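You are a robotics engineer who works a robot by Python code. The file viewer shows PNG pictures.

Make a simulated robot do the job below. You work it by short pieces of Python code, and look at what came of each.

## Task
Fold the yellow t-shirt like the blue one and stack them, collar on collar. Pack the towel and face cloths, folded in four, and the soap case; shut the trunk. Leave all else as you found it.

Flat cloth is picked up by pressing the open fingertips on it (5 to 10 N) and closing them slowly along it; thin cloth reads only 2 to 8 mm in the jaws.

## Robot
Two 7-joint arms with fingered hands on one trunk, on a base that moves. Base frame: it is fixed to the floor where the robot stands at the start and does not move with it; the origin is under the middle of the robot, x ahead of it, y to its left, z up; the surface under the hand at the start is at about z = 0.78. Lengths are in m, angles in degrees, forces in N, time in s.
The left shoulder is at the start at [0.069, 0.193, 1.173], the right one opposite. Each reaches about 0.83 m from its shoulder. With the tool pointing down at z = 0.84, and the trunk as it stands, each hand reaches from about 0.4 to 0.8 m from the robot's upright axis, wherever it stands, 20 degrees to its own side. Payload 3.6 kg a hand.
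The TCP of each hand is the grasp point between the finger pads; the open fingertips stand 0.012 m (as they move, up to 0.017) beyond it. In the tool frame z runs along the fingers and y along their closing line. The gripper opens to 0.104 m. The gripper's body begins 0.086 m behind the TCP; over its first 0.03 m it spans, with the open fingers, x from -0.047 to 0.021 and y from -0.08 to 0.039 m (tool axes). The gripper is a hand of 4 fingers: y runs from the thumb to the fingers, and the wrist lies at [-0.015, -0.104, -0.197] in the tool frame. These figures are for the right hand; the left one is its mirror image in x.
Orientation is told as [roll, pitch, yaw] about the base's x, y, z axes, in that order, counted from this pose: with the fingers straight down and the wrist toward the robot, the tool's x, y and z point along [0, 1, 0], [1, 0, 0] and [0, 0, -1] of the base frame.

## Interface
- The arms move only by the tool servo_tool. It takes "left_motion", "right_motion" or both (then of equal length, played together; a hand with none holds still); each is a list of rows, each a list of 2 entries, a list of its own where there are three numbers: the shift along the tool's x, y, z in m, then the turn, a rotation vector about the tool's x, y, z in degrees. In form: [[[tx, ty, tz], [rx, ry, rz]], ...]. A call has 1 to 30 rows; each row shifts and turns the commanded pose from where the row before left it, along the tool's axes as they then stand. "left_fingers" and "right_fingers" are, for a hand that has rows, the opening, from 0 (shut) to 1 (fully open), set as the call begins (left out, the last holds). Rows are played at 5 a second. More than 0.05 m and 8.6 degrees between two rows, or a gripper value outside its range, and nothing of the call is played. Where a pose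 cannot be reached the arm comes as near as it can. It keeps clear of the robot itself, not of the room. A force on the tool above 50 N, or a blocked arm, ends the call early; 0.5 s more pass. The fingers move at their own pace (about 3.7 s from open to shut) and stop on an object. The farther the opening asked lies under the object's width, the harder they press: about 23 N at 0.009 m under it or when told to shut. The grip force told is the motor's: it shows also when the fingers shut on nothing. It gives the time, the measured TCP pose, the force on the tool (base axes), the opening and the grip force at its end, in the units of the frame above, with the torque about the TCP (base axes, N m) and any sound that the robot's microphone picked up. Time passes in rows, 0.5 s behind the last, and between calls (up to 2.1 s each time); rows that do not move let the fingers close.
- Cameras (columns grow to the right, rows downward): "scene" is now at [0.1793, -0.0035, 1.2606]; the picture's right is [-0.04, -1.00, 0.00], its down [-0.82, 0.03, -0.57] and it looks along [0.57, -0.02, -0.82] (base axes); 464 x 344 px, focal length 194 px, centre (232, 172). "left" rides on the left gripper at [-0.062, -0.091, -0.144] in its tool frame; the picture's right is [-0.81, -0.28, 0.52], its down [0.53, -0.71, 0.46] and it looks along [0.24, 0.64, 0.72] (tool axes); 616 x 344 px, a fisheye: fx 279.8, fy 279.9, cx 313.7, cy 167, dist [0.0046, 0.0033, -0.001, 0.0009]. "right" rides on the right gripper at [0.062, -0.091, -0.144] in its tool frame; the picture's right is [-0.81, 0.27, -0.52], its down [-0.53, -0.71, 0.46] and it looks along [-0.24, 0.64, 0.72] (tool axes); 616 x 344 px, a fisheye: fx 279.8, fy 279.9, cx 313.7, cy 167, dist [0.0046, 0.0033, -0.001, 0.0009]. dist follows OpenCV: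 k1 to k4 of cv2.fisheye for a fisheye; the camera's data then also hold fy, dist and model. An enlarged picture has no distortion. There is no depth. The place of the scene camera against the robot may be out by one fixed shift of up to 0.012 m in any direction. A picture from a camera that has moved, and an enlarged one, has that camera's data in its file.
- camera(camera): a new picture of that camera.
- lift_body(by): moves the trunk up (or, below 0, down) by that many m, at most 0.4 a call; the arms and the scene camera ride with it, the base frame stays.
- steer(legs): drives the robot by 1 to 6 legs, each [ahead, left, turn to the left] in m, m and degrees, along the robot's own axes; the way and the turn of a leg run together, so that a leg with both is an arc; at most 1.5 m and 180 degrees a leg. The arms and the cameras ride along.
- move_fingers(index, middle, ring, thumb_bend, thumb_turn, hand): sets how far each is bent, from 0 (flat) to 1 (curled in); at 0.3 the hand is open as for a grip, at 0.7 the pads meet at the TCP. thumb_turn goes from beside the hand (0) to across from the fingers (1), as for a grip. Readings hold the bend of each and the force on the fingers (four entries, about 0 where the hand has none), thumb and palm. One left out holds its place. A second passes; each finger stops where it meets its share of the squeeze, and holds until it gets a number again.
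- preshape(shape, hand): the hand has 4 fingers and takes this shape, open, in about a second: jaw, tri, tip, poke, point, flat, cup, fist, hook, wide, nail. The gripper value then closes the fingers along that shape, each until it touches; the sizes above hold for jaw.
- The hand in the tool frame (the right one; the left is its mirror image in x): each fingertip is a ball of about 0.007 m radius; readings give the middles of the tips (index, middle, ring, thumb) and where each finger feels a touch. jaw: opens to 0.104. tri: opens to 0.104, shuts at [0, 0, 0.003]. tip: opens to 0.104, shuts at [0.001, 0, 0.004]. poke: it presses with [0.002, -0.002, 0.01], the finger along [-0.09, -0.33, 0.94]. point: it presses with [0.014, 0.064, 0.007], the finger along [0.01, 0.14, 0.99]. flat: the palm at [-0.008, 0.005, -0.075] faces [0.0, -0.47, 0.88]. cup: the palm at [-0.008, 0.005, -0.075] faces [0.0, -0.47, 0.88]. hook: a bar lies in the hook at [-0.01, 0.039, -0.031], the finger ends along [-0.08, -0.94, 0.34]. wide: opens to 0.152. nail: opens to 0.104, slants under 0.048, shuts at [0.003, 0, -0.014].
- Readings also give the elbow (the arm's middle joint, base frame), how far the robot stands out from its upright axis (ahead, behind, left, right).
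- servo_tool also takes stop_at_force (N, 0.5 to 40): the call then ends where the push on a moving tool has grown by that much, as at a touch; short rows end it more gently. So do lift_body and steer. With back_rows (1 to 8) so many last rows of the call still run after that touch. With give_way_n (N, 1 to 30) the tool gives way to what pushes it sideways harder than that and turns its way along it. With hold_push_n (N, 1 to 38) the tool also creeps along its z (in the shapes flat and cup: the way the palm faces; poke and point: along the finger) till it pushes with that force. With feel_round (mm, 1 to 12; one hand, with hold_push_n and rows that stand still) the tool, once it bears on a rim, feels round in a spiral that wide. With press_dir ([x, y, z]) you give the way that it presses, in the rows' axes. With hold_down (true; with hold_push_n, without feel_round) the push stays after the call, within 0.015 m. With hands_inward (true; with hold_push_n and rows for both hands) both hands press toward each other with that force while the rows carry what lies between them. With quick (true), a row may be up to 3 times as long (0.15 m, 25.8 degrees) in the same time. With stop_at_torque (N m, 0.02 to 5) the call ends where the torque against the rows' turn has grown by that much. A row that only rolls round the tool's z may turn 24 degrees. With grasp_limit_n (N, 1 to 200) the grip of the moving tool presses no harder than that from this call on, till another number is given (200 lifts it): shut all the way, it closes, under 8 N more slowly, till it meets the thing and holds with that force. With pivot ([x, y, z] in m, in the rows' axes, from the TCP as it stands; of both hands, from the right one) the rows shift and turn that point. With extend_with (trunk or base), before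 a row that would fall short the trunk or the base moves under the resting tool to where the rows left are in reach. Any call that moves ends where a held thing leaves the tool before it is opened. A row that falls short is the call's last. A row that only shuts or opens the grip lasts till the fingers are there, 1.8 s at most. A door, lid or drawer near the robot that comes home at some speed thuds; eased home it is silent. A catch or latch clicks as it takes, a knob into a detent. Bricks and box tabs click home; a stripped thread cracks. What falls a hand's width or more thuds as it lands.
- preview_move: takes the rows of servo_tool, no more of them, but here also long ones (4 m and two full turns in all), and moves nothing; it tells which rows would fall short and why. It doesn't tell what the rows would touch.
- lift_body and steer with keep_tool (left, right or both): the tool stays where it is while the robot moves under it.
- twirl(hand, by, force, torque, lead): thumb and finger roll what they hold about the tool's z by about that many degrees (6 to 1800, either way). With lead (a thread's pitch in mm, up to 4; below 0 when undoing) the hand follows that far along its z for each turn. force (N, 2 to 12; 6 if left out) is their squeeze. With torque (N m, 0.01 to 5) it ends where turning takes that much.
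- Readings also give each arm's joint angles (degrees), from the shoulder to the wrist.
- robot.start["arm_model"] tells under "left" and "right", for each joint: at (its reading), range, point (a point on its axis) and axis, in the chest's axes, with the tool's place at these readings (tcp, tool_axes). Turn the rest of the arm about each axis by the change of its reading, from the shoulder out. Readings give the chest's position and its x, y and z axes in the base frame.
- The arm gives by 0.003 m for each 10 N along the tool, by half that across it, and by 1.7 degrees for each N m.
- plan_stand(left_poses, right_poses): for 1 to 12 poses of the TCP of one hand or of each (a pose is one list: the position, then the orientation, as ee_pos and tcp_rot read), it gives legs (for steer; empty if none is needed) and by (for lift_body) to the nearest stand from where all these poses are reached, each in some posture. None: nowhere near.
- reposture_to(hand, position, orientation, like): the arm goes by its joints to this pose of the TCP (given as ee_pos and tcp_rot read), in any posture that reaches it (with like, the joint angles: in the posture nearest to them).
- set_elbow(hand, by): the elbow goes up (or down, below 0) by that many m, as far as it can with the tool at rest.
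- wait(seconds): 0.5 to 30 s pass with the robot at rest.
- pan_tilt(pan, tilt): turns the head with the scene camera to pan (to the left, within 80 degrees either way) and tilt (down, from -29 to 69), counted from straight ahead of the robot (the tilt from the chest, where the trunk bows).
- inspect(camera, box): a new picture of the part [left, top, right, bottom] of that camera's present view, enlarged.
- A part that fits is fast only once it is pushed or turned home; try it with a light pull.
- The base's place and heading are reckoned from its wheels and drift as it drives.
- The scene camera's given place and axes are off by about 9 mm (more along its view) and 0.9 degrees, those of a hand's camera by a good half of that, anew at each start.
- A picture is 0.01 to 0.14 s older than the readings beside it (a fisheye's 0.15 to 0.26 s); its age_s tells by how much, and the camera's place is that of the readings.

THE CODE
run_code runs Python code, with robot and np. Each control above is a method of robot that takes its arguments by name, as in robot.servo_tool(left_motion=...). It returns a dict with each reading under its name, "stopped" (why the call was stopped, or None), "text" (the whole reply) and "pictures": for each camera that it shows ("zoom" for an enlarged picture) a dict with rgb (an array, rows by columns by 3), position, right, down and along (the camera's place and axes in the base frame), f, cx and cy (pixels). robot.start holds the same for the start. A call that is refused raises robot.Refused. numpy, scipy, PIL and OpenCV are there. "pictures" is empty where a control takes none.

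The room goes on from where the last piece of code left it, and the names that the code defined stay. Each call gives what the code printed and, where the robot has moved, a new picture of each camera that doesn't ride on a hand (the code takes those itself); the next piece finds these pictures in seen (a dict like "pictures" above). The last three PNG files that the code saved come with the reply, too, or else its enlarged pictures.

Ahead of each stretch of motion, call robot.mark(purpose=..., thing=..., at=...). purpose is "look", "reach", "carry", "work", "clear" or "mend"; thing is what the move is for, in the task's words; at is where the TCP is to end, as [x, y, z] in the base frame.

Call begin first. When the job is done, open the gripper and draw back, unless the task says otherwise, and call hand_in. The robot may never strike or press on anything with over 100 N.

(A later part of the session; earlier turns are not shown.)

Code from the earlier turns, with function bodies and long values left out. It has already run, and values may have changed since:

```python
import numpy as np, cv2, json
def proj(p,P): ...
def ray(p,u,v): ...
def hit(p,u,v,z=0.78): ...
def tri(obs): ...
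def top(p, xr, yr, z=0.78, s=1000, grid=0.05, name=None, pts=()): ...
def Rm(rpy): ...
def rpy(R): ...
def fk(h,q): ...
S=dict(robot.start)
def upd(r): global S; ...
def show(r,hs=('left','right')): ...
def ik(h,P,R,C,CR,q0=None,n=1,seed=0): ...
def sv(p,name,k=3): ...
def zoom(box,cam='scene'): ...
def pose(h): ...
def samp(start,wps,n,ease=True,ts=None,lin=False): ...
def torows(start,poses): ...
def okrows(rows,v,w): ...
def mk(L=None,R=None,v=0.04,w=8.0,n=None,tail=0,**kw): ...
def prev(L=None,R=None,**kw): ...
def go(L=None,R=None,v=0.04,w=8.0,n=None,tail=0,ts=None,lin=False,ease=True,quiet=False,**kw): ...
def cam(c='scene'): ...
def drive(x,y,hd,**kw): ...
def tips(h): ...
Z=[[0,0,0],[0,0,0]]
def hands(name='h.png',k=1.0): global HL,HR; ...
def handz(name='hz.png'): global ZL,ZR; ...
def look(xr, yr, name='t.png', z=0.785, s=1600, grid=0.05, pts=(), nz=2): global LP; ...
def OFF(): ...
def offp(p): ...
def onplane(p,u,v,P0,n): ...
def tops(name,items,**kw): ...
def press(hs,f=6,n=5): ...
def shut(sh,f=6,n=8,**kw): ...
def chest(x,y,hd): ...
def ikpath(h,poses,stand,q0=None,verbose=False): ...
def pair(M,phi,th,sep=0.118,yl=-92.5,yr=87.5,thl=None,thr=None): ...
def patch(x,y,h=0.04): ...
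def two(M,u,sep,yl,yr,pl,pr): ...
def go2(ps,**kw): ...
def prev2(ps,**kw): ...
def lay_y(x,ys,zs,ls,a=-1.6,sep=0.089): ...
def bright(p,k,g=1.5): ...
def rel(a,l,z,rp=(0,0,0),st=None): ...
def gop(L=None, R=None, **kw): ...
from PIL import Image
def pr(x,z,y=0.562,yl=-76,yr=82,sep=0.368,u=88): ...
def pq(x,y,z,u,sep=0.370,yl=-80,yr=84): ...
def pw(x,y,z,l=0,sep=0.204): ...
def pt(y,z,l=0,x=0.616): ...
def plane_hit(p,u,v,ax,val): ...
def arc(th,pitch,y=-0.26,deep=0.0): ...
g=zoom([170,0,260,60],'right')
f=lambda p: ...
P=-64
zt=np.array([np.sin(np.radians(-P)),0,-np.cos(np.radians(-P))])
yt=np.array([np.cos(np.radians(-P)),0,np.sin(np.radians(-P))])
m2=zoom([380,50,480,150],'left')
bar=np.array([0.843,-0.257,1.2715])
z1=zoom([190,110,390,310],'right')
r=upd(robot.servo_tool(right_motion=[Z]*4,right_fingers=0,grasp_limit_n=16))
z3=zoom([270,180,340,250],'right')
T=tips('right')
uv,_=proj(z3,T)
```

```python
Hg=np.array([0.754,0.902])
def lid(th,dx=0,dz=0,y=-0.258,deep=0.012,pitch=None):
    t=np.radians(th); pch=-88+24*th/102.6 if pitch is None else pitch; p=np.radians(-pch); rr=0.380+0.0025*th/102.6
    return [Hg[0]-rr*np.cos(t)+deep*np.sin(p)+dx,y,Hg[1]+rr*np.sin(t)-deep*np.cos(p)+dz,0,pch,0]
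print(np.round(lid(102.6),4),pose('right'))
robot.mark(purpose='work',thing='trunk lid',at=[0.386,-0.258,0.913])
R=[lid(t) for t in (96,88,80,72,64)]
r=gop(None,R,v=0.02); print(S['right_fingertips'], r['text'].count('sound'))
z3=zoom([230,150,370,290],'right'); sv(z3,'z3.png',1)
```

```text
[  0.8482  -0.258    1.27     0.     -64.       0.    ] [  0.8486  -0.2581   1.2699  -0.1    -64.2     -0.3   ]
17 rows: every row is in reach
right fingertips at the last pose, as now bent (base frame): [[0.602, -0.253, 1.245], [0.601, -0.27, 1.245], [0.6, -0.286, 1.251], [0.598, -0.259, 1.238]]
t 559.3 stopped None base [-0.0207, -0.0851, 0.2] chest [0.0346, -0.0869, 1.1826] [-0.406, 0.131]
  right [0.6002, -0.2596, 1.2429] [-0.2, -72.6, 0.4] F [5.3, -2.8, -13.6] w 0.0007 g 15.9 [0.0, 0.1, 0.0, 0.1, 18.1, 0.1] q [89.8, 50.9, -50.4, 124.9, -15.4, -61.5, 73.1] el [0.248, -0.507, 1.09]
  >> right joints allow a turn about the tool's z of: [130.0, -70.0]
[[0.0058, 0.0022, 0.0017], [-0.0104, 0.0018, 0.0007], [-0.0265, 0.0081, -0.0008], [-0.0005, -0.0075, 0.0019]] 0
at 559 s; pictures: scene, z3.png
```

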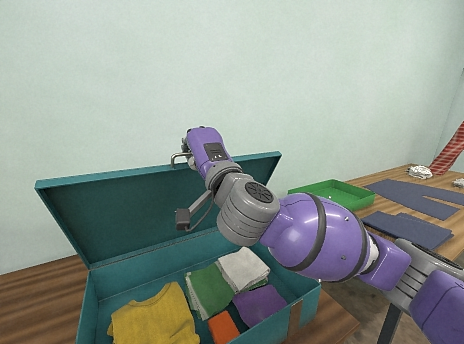

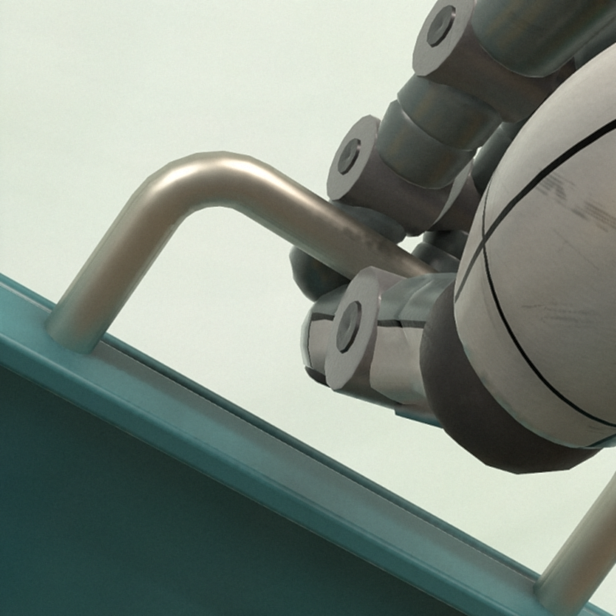

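```python
def rad_in(th,d,dy=0.0):
    u=np.array([-np.cos(np.radians(th)),0,np.sin(np.radians(th))]); Rt=Rm(pose('right')[3:]); v=Rt.T@(-u*d+np.array([0,dy,0]))
    r=upd(robot.servo_tool(right_motion=[[list(map(float,v)),[0,0,0]],Z,Z])); F=np.array(S['right_wrist_force']); print(pose('right'),F,'radial',F@u); return r
print(Rm([0,0,0]))
r=rad_in(64,0.0035,-0.0005)
p=cam(); q=zoom([60,230,340,344]); sv(q,'z.png',2)
```

```text
[[ 0.  1.  0.]
 [ 1.  0.  0.]
 [ 0.  0. -1.]]
[  0.5999  -0.2596   1.2417   0.1    -73.       0.1   ] [ 3.1 -2.6 -9.1] radial -9.53797637636856
at 560 s; pictures: scene, z.png
```

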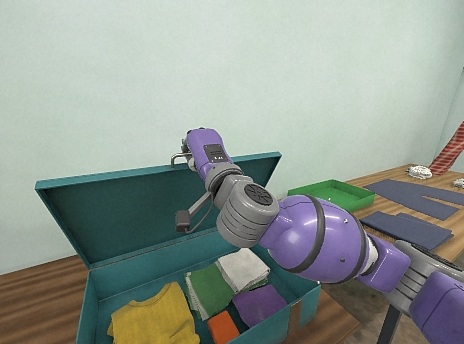

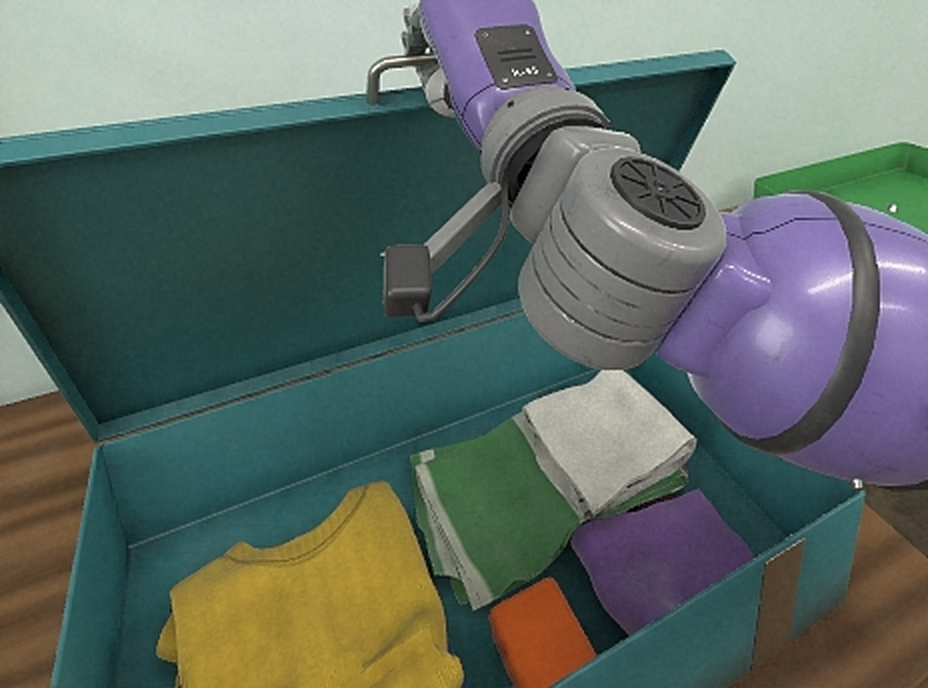

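```python
r=rad_in(64,0.006,-0.001)
robot.mark(purpose='work',thing='trunk lid',at=[0.39,-0.26,0.913])
r=upd(robot.steer(legs=[[-0.15,0,0]],keep_tool='right')); show(r,['right']); print(S['right_fingertips'])
u=np.array([-np.cos(np.radians(64)),0,np.sin(np.radians(64))]); print(np.array(S['right_wrist_force'])@u)
z3=zoom([230,150,370,290],'right'); sv(z3,'z3.png',1)
```

```text
[  0.6009  -0.2601   1.2382   0.     -73.       0.2   ] [ 0.  -0.8 -2.1] radial -1.8874674972282508
t 564.6 stopped None base [-0.1681, -0.0885, -0.1] chest [-0.1153, -0.0864, 1.1818] [-0.406, 0.131]
  right [0.6031, -0.2591, 1.2372] [-0.2, -72.9, 0.4] F [0.8, -0.3, -4.6] w 0.0003 g 16.1 [0.0, 0.1, 0.0, 0.0, 0.1, 0.0] q [97.7, 34.0, -53.3, 85.0, -24.5, -38.5, 78.7] el [0.163, -0.434, 1.095]
[[0.0071, 0.003, 0.0028], [-0.0108, 0.0038, 0.0011], [-0.0265, 0.0081, -0.0008], [-0.0009, -0.0023, 0.0016]]
-4.48514953040743
at 565 s; pictures: scene, z3.png
```

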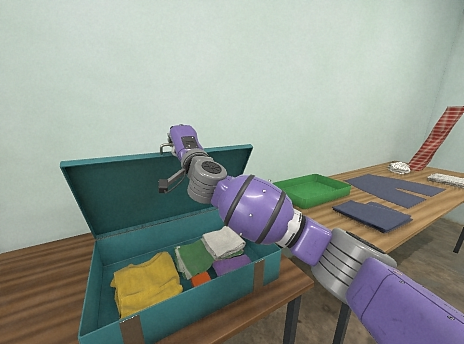

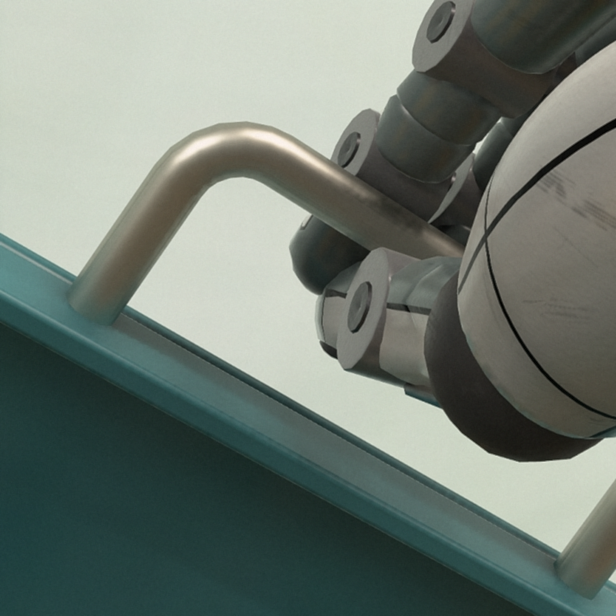

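```python
def ray(p,u,v):
    o=np.asarray(p['position'],float); d_=hit(p,u,v,o[2]-1.0)-o; A=np.asarray(p['along']); 
    if d_@A<0: d_=-d_
    return o,d_/np.linalg.norm(d_)
o,d1=ray(z3,97,312); _,d2=ray(z3,590,583)
# two leg feet 0.085 apart along y
M=np.stack([d1,-d2],1); s,res,_,_=np.linalg.lstsq(M,np.array([0,0.085,0]),rcond=None); f1=o+s[0]*d1; f2=o+s[1]*d2; print('feet',f1,f2,res)
_,d3=ray(z3,222,140); cL=o+d3*(f1[1]-0.002-o[1])/d3[1]; print('bar corner',cL)
Rt=Rm(pose('right')[3:]); print('bar in tool',Rt.T@(cL-pose('right')[:3]),'feet in tool',Rt.T@(f1-pose('right')[:3]))
print('r',np.hypot(cL[0]-0.762,cL[2]-0.90),np.degrees(np.arctan2(cL[2]-0.90,0.762-cL[0])))
hands()
w1=zoom([60,200,300,344]); sv(w1,'w1.png',2)
```

```text
Traceback (most recent call last):
  File "code5", line 24, in hit
    w=ray(p,u,v); o=np.asarray(p['position']); return o+w*(z-o[2])/w[2]
  File "code160", line 2, in ray
    o=np.asarray(p['position'],float); d_=hit(p,u,v,o[2]-1.0)-o; A=np.asarray(p['along']);
                                          ~~~^^^^^^^^^^^^^^^^
  File "code5", line 24, in hit
    w=ray(p,u,v); o=np.asarray(p['position']); return o+w*(z-o[2])/w[2]
  File "code160", line 2, in ray
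    o=np.asarray(p['position'],float); d_=hit(p,u,v,o[2]-1.0)-o; A=np.asarray(p['along']);
                                          ~~~^^^^^^^^^^^^^^^^
RecursionError: maximum recursion depth exceeded
at 565 s; pictures: none, as the robot has not moved
```

```python
import cv2
def ray(p,u,v):
    fx=p['f']; fy=p.get('fy',fx); x=(u-p['cx'])/fx; y=(v-p['cy'])/fy; z=1.0
    if p.get('dist') is not None and 'fish' in str(p.get('model','')):
        td=np.hypot(x,y); th=td; k=p['dist']
        for _ in range(20): th=td/(1+k[0]*th**2+k[1]*th**4+k[2]*th**6+k[3]*th**8)
        if td>1e-9: x,y,z=np.sin(th)*x/td,np.sin(th)*y/td,np.cos(th)
    w=x*np.asarray(p['right'])+y*np.asarray(p['down'])+z*np.asarray(p['along']); return w/np.linalg.norm(w)
print(hit(m2,311,519,0.781))
o=np.asarray(z3['position'],float); d1=ray(z3,97,312); d2=ray(z3,590,583)
M=np.stack([d1,-d2],1); s,res,_,_=np.linalg.lstsq(M,np.array([0,0.085,0]),rcond=None); f1=o+s[0]*d1; f2=o+s[1]*d2; print('feet',f1,f2,res)
d3=ray(z3,222,140); cL=o+d3*(f1[1]-0.002-o[1])/d3[1]; print('bar corner',cL)
Rt=Rm(pose('right')[3:]); print('bar in tool',Rt.T@(cL-pose('right')[:3]),'feet in tool',Rt.T@(f1-pose('right')[:3]))
print('r',np.hypot(cL[0]-0.762,cL[2]-0.90),np.degrees(np.arctan2(cL[2]-0.90,0.762-cL[0])))
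hands()
m4=zoom([200,20,330,130],'left'); m5=zoom([330,20,480,150],'left')
Image.fromarray(np.hstack([m4['rgb'],m5['rgb']])).save('ab.png')
```

```text
[0.4088 0.0016 0.781 ]
feet [ 0.5923 -0.2204  1.2119] [ 0.5922 -0.3054  1.2122] [0.]
bar corner [ 0.5845 -0.2224  1.2386]
bar in tool [ 0.0367 -0.0041 -0.0181] feet in tool [ 0.0387 -0.0273 -0.0028]
r 0.38231285770325735 62.330049749982905
at 565 s; pictures: h.png, ab.png
```

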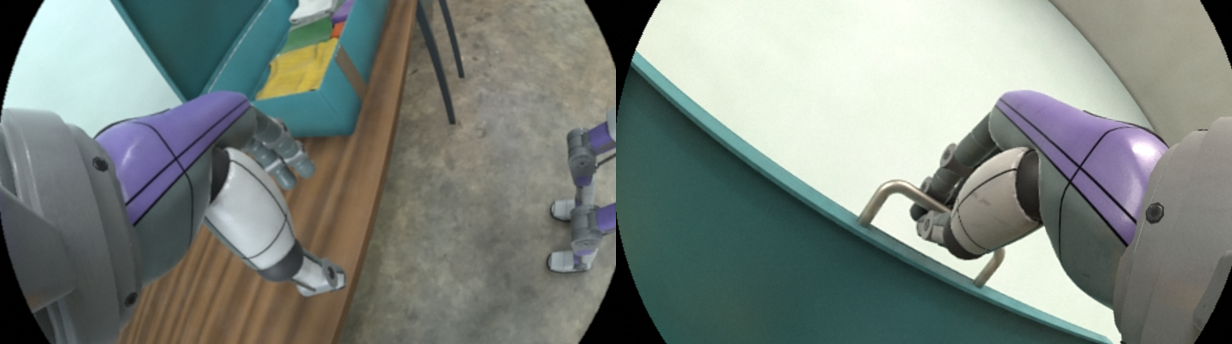

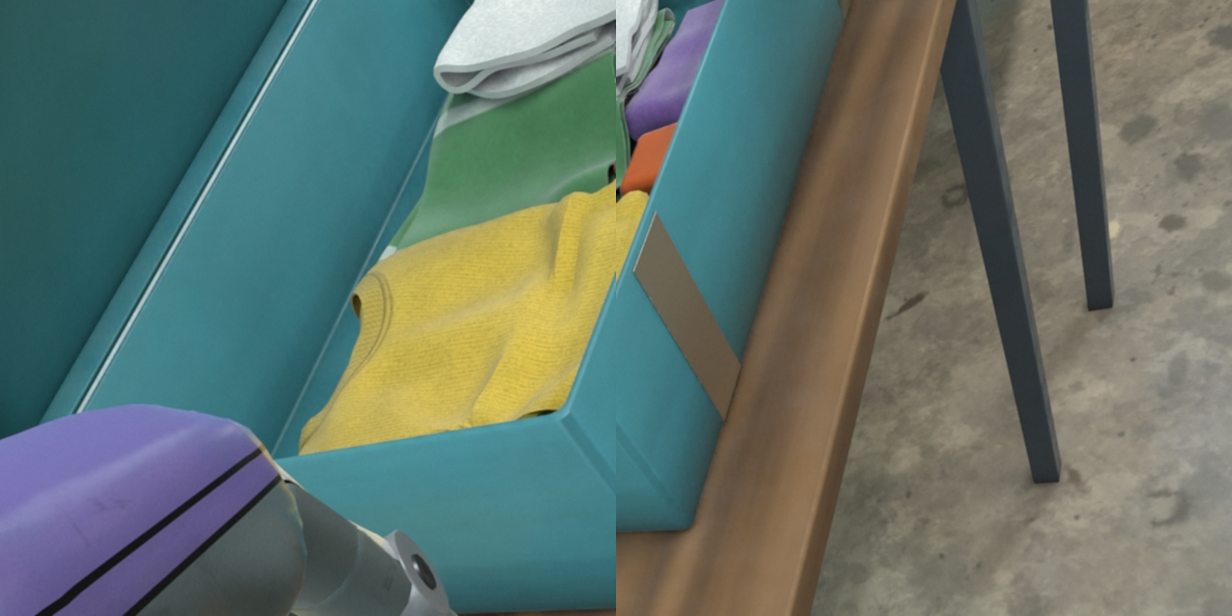

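```python
print(hit(m5,72,529,0.781))
def lid2(th,dr=0.0,y=-0.2595):
    k=th/62.3; t=np.radians(th); pch=-86+13*k; rr=0.382+0.0003*k+dr; hx=0.761+0.001*k
    b=np.array([hx-rr*np.cos(t),y,0.90+rr*np.sin(t)]); Rt=Rm([0,pch,0])
    return list(b-Rt@np.array([0,-0.003-0.001*k,-0.0135-0.0045*k]))+[0,pch,0]
print(np.round(lid2(62.3),4),pose('right'), np.round(lid2(1.8),4))
R=[lid2(t) for t in (56,48,40,32)]
prev(None,R+[lid2(t) for t in (24,16,8,0)])
r=gop(None,R,v=0.02); F=np.array(S['right_wrist_force']); t=np.radians(32); print('radial',F@[-np.cos(t),0,np.sin(t)],'closing',F@[-np.sin(t),0,-np.cos(t)])
z3=zoom([230,150,370,290],'right'); sv(z3,'z3.png',1)
```

```text
[0.4105 0.0008 0.781 ]
[  0.6027  -0.2595   1.237    0.     -73.       0.    ] [  0.6031  -0.2591   1.2372  -0.2    -72.9      0.4   ] [  0.393   -0.2595   0.914    0.     -85.6244   0.    ]
14 rows: every row is in reach
right fingertips at the last pose, as now bent (base frame): [[0.397, -0.253, 0.903], [0.396, -0.271, 0.904], [0.393, -0.287, 0.908], [0.394, -0.261, 0.897]]
13 rows: every row is in reach
right fingertips at the last pose, as now bent (base frame): [[0.458, -0.253, 1.104], [0.457, -0.271, 1.105], [0.455, -0.287, 1.109], [0.455, -0.261, 1.098]]
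t 567.6 stopped None base [-0.168, -0.0885, -0.1] chest [-0.1146, -0.0865, 1.1812] [-0.406, 0.131]
  right [0.4547, -0.2594, 1.1013] [-0.6, -79.3, 0.6] F [1.6, -1.0, -3.5] w 0.0018 g 11.0 [0.0, 0.0, 0.0, 0.0, 0.0, 0.0] q [64.3, 47.1, -50.2, 116.8, -57.2, -53.3, 96.5] el [0.053, -0.492, 0.999]
  >> right joints allow a turn about the tool's z of: [190.0, -110.0]
radial -3.211594378666499 closing 2.120297513774363
at 568 s; pictures: scene, z3.png
```

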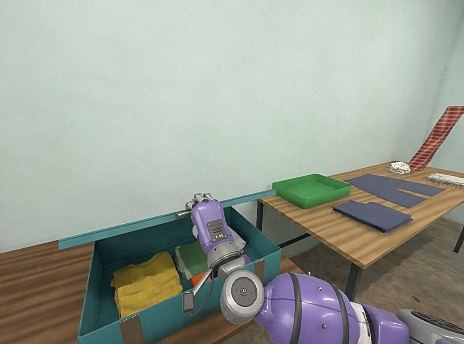

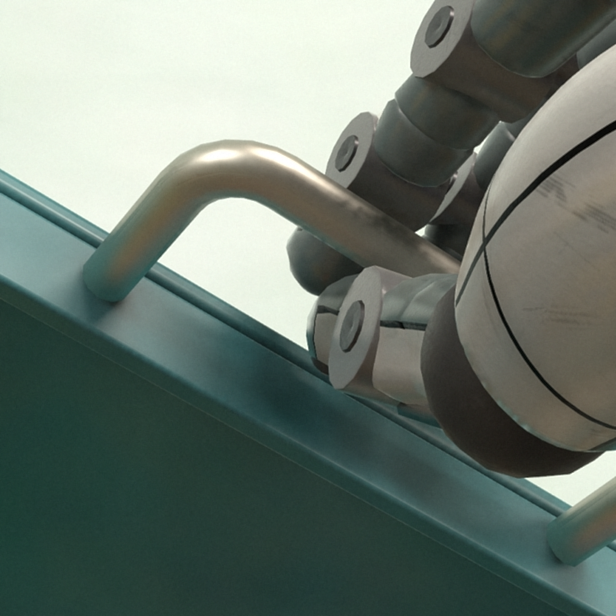

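```python
R=[lid2(t,-0.001) for t in (25,18,11,5)]
r=gop(None,R,v=0.018,quiet=True); print(pose('right'),S['right_wrist_force'],r['stopped'])
r=go(None,[lid2(0.3,-0.001)],n=10,lin=True,ease=False,stop_at_force=3)
print([l for l in r['text'].split('\n') if 'sound' in l or 'heard' in l])
z3=zoom([200,130,400,330],'right'); sv(z3,'z3.png',1); hands()
```

```text
13 rows: every row is in reach
right fingertips at the last pose, as now bent (base frame): [[0.398, -0.253, 0.937], [0.397, -0.27, 0.939], [0.395, -0.287, 0.941], [0.396, -0.262, 0.931]]
[  0.3958  -0.2592   0.9364   0.3    -85.       0.    ] [3.4, -0.6, 0.5] None
t 573.0 stopped stopped in row 10 (right hand): the force on the tool changed by as much as was asked; the commanded pose now lies on the row's line, as far along as the tool got base [-0.1681, -0.0885, -0.1] chest [-0.1149, -0.0864, 1.1816] [-0.405, 0.131]
  right [0.3945, -0.259, 0.9111] [2.6, -85.7, -2.7] F [2.5, -1.8, 0.1] w 0.0 g 16.7 [1.0, 0.0, 1.1, 0.1, 0.1, 0.0] q [47.5, 40.2, -61.4, 93.7, -99.2, -69.7, 130.7] el [0.001, -0.4611, 0.937]
  >> right joints allow a turn about the tool's z of: [200.0, -90.0]
  >> stopped in row 10 (right hand): the force on the tool changed by as much as was asked; the commanded pose now lies on the row's line, as far along as the tool got
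[]
at 573 s; pictures: scene, z3.png, h.png
```

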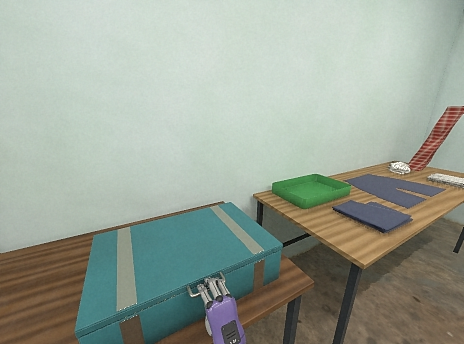

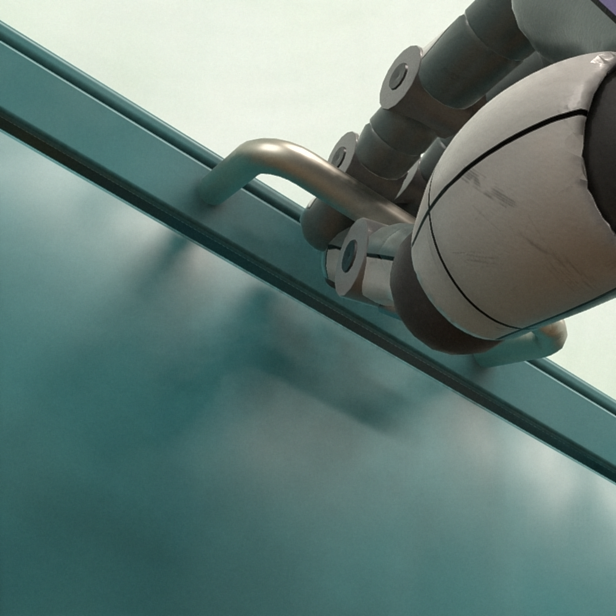

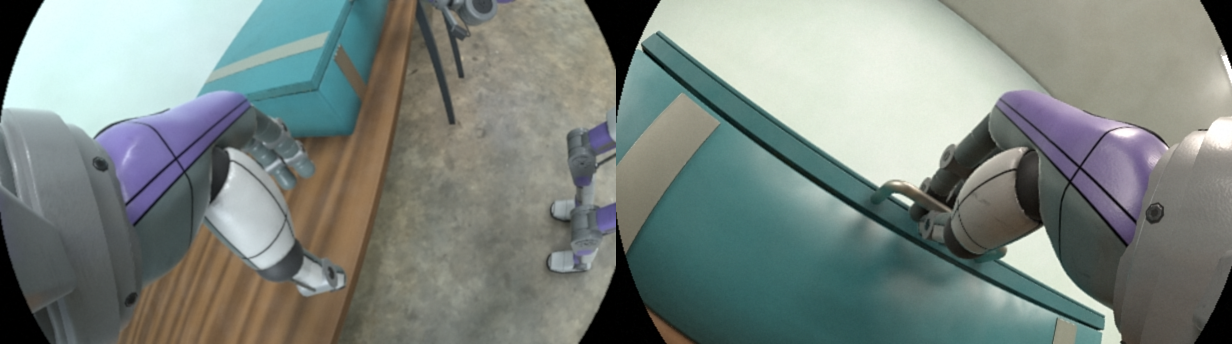

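```python
a0=zoom([280,60,360,130],'left')
robot.mark(purpose='clear',thing='trunk lid',at=[0.27,-0.33,0.94])
r=upd(robot.servo_tool(right_motion=[Z]*5,right_fingers=0.35)); show(r,['right']); print([l for l in r['text'].split('\n') if 'sound' in l or 'heard' in l])
r=gop(None,[[0.35,-0.26,0.914,0,-85,0],[0.30,-0.30,0.93,0,-80,4],[0.28,-0.34,0.945,0,-76,8]],v=0.025,right_fingers=0.5)
a1=zoom([280,60,360,130],'left'); hands()
Image.fromarray(np.hstack([a0['rgb'],a1['rgb']])).save('ab.png')
q=zoom([60,190,320,344]); sv(q,'z.png',2)
```

```text
t 576.2 stopped None base [-0.168, -0.0885, -0.1] chest [-0.1154, -0.0863, 1.1816] [-0.405, 0.131]
  right [0.394, -0.2592, 0.9096] [3.1, -85.7, -3.2] F [-0.4, -0.8, 0.3] w 0.0357 g 0.0 [0.0, 0.0, 0.0, 0.0, 0.1, 0.0] q [47.4, 40.1, -61.4, 93.4, -99.2, -69.9, 130.9] el [0.001, -0.46, 0.937]
  >> right joints allow a turn about the tool's z of: [200.0, -90.0]
[]
9 rows: every row is in reach
right fingertips at the last pose, as now bent (base frame): [[0.288, -0.333, 0.969], [0.291, -0.349, 0.969], [0.289, -0.367, 0.97], [0.276, -0.34, 0.919]]
t 578.5 stopped None base [-0.168, -0.0885, -0.1] chest [-0.1155, -0.0862, 1.1816] [-0.405, 0.131]
  right [0.2795, -0.3397, 0.9456] [-0.3, -76.1, 8.3] F [-0.7, -0.6, 0.5] w 0.0508 g 0.0 [0.0, 0.0, 0.0, 0.1, 0.0, 0.0] q [31.3, 73.6, -59.3, 122.1, -93.7, -71.9, 137.3] el [-0.076, -0.571, 1.061]
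  >> right joints allow a turn about the tool's z of: [100.0, -170.0]
at 578 s; pictures: scene, h.png, ab.png, z.png
```

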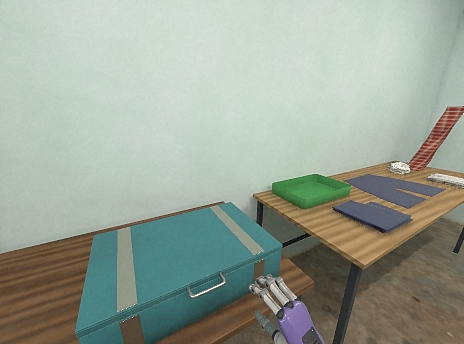

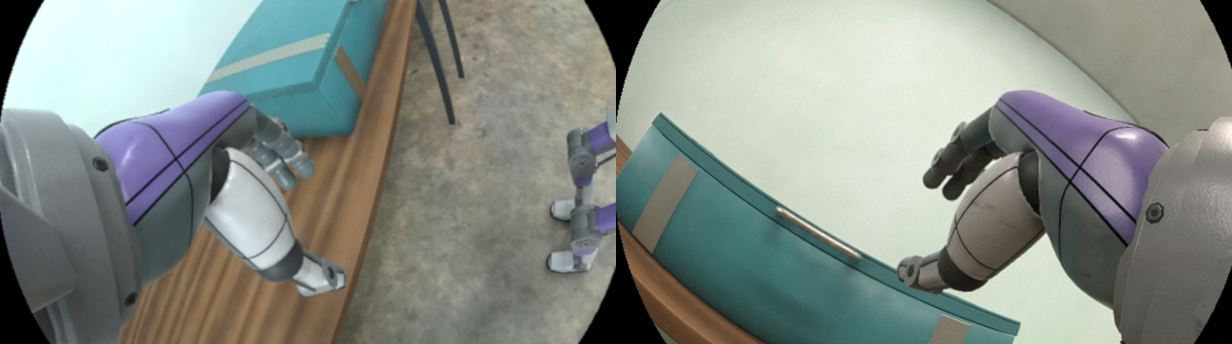

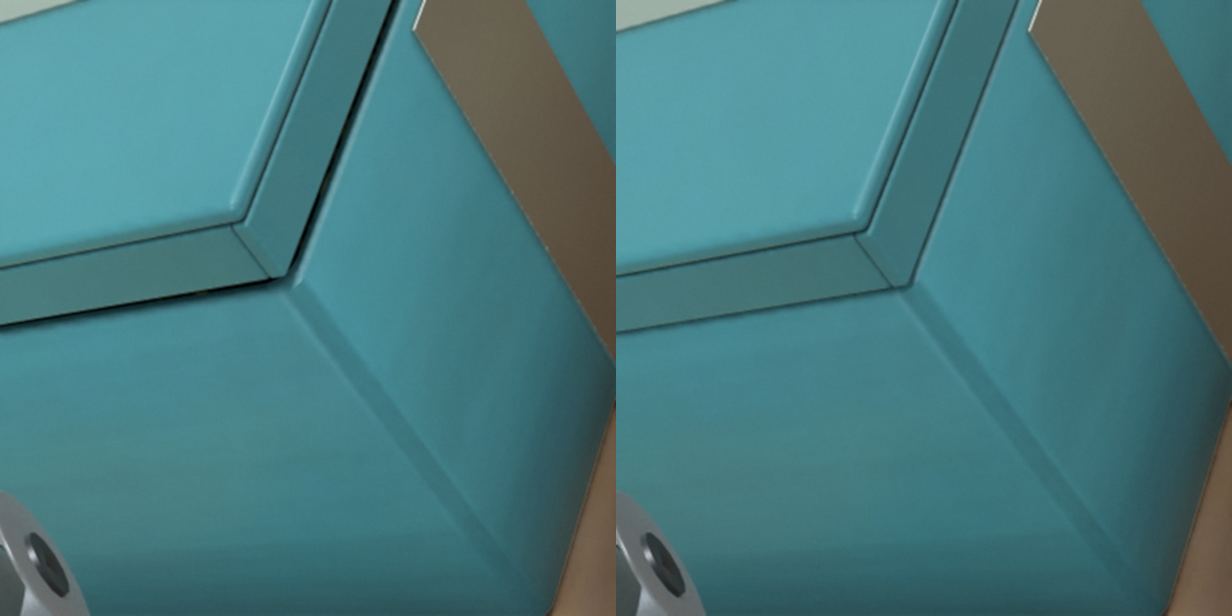

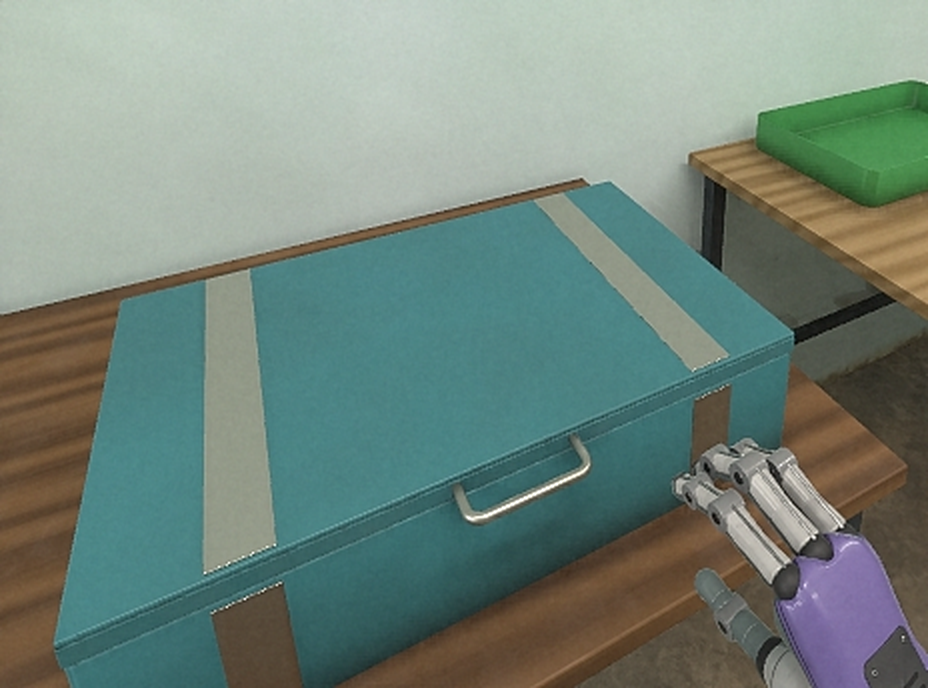

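Request:
hand_in()

```text
Handed in.
```

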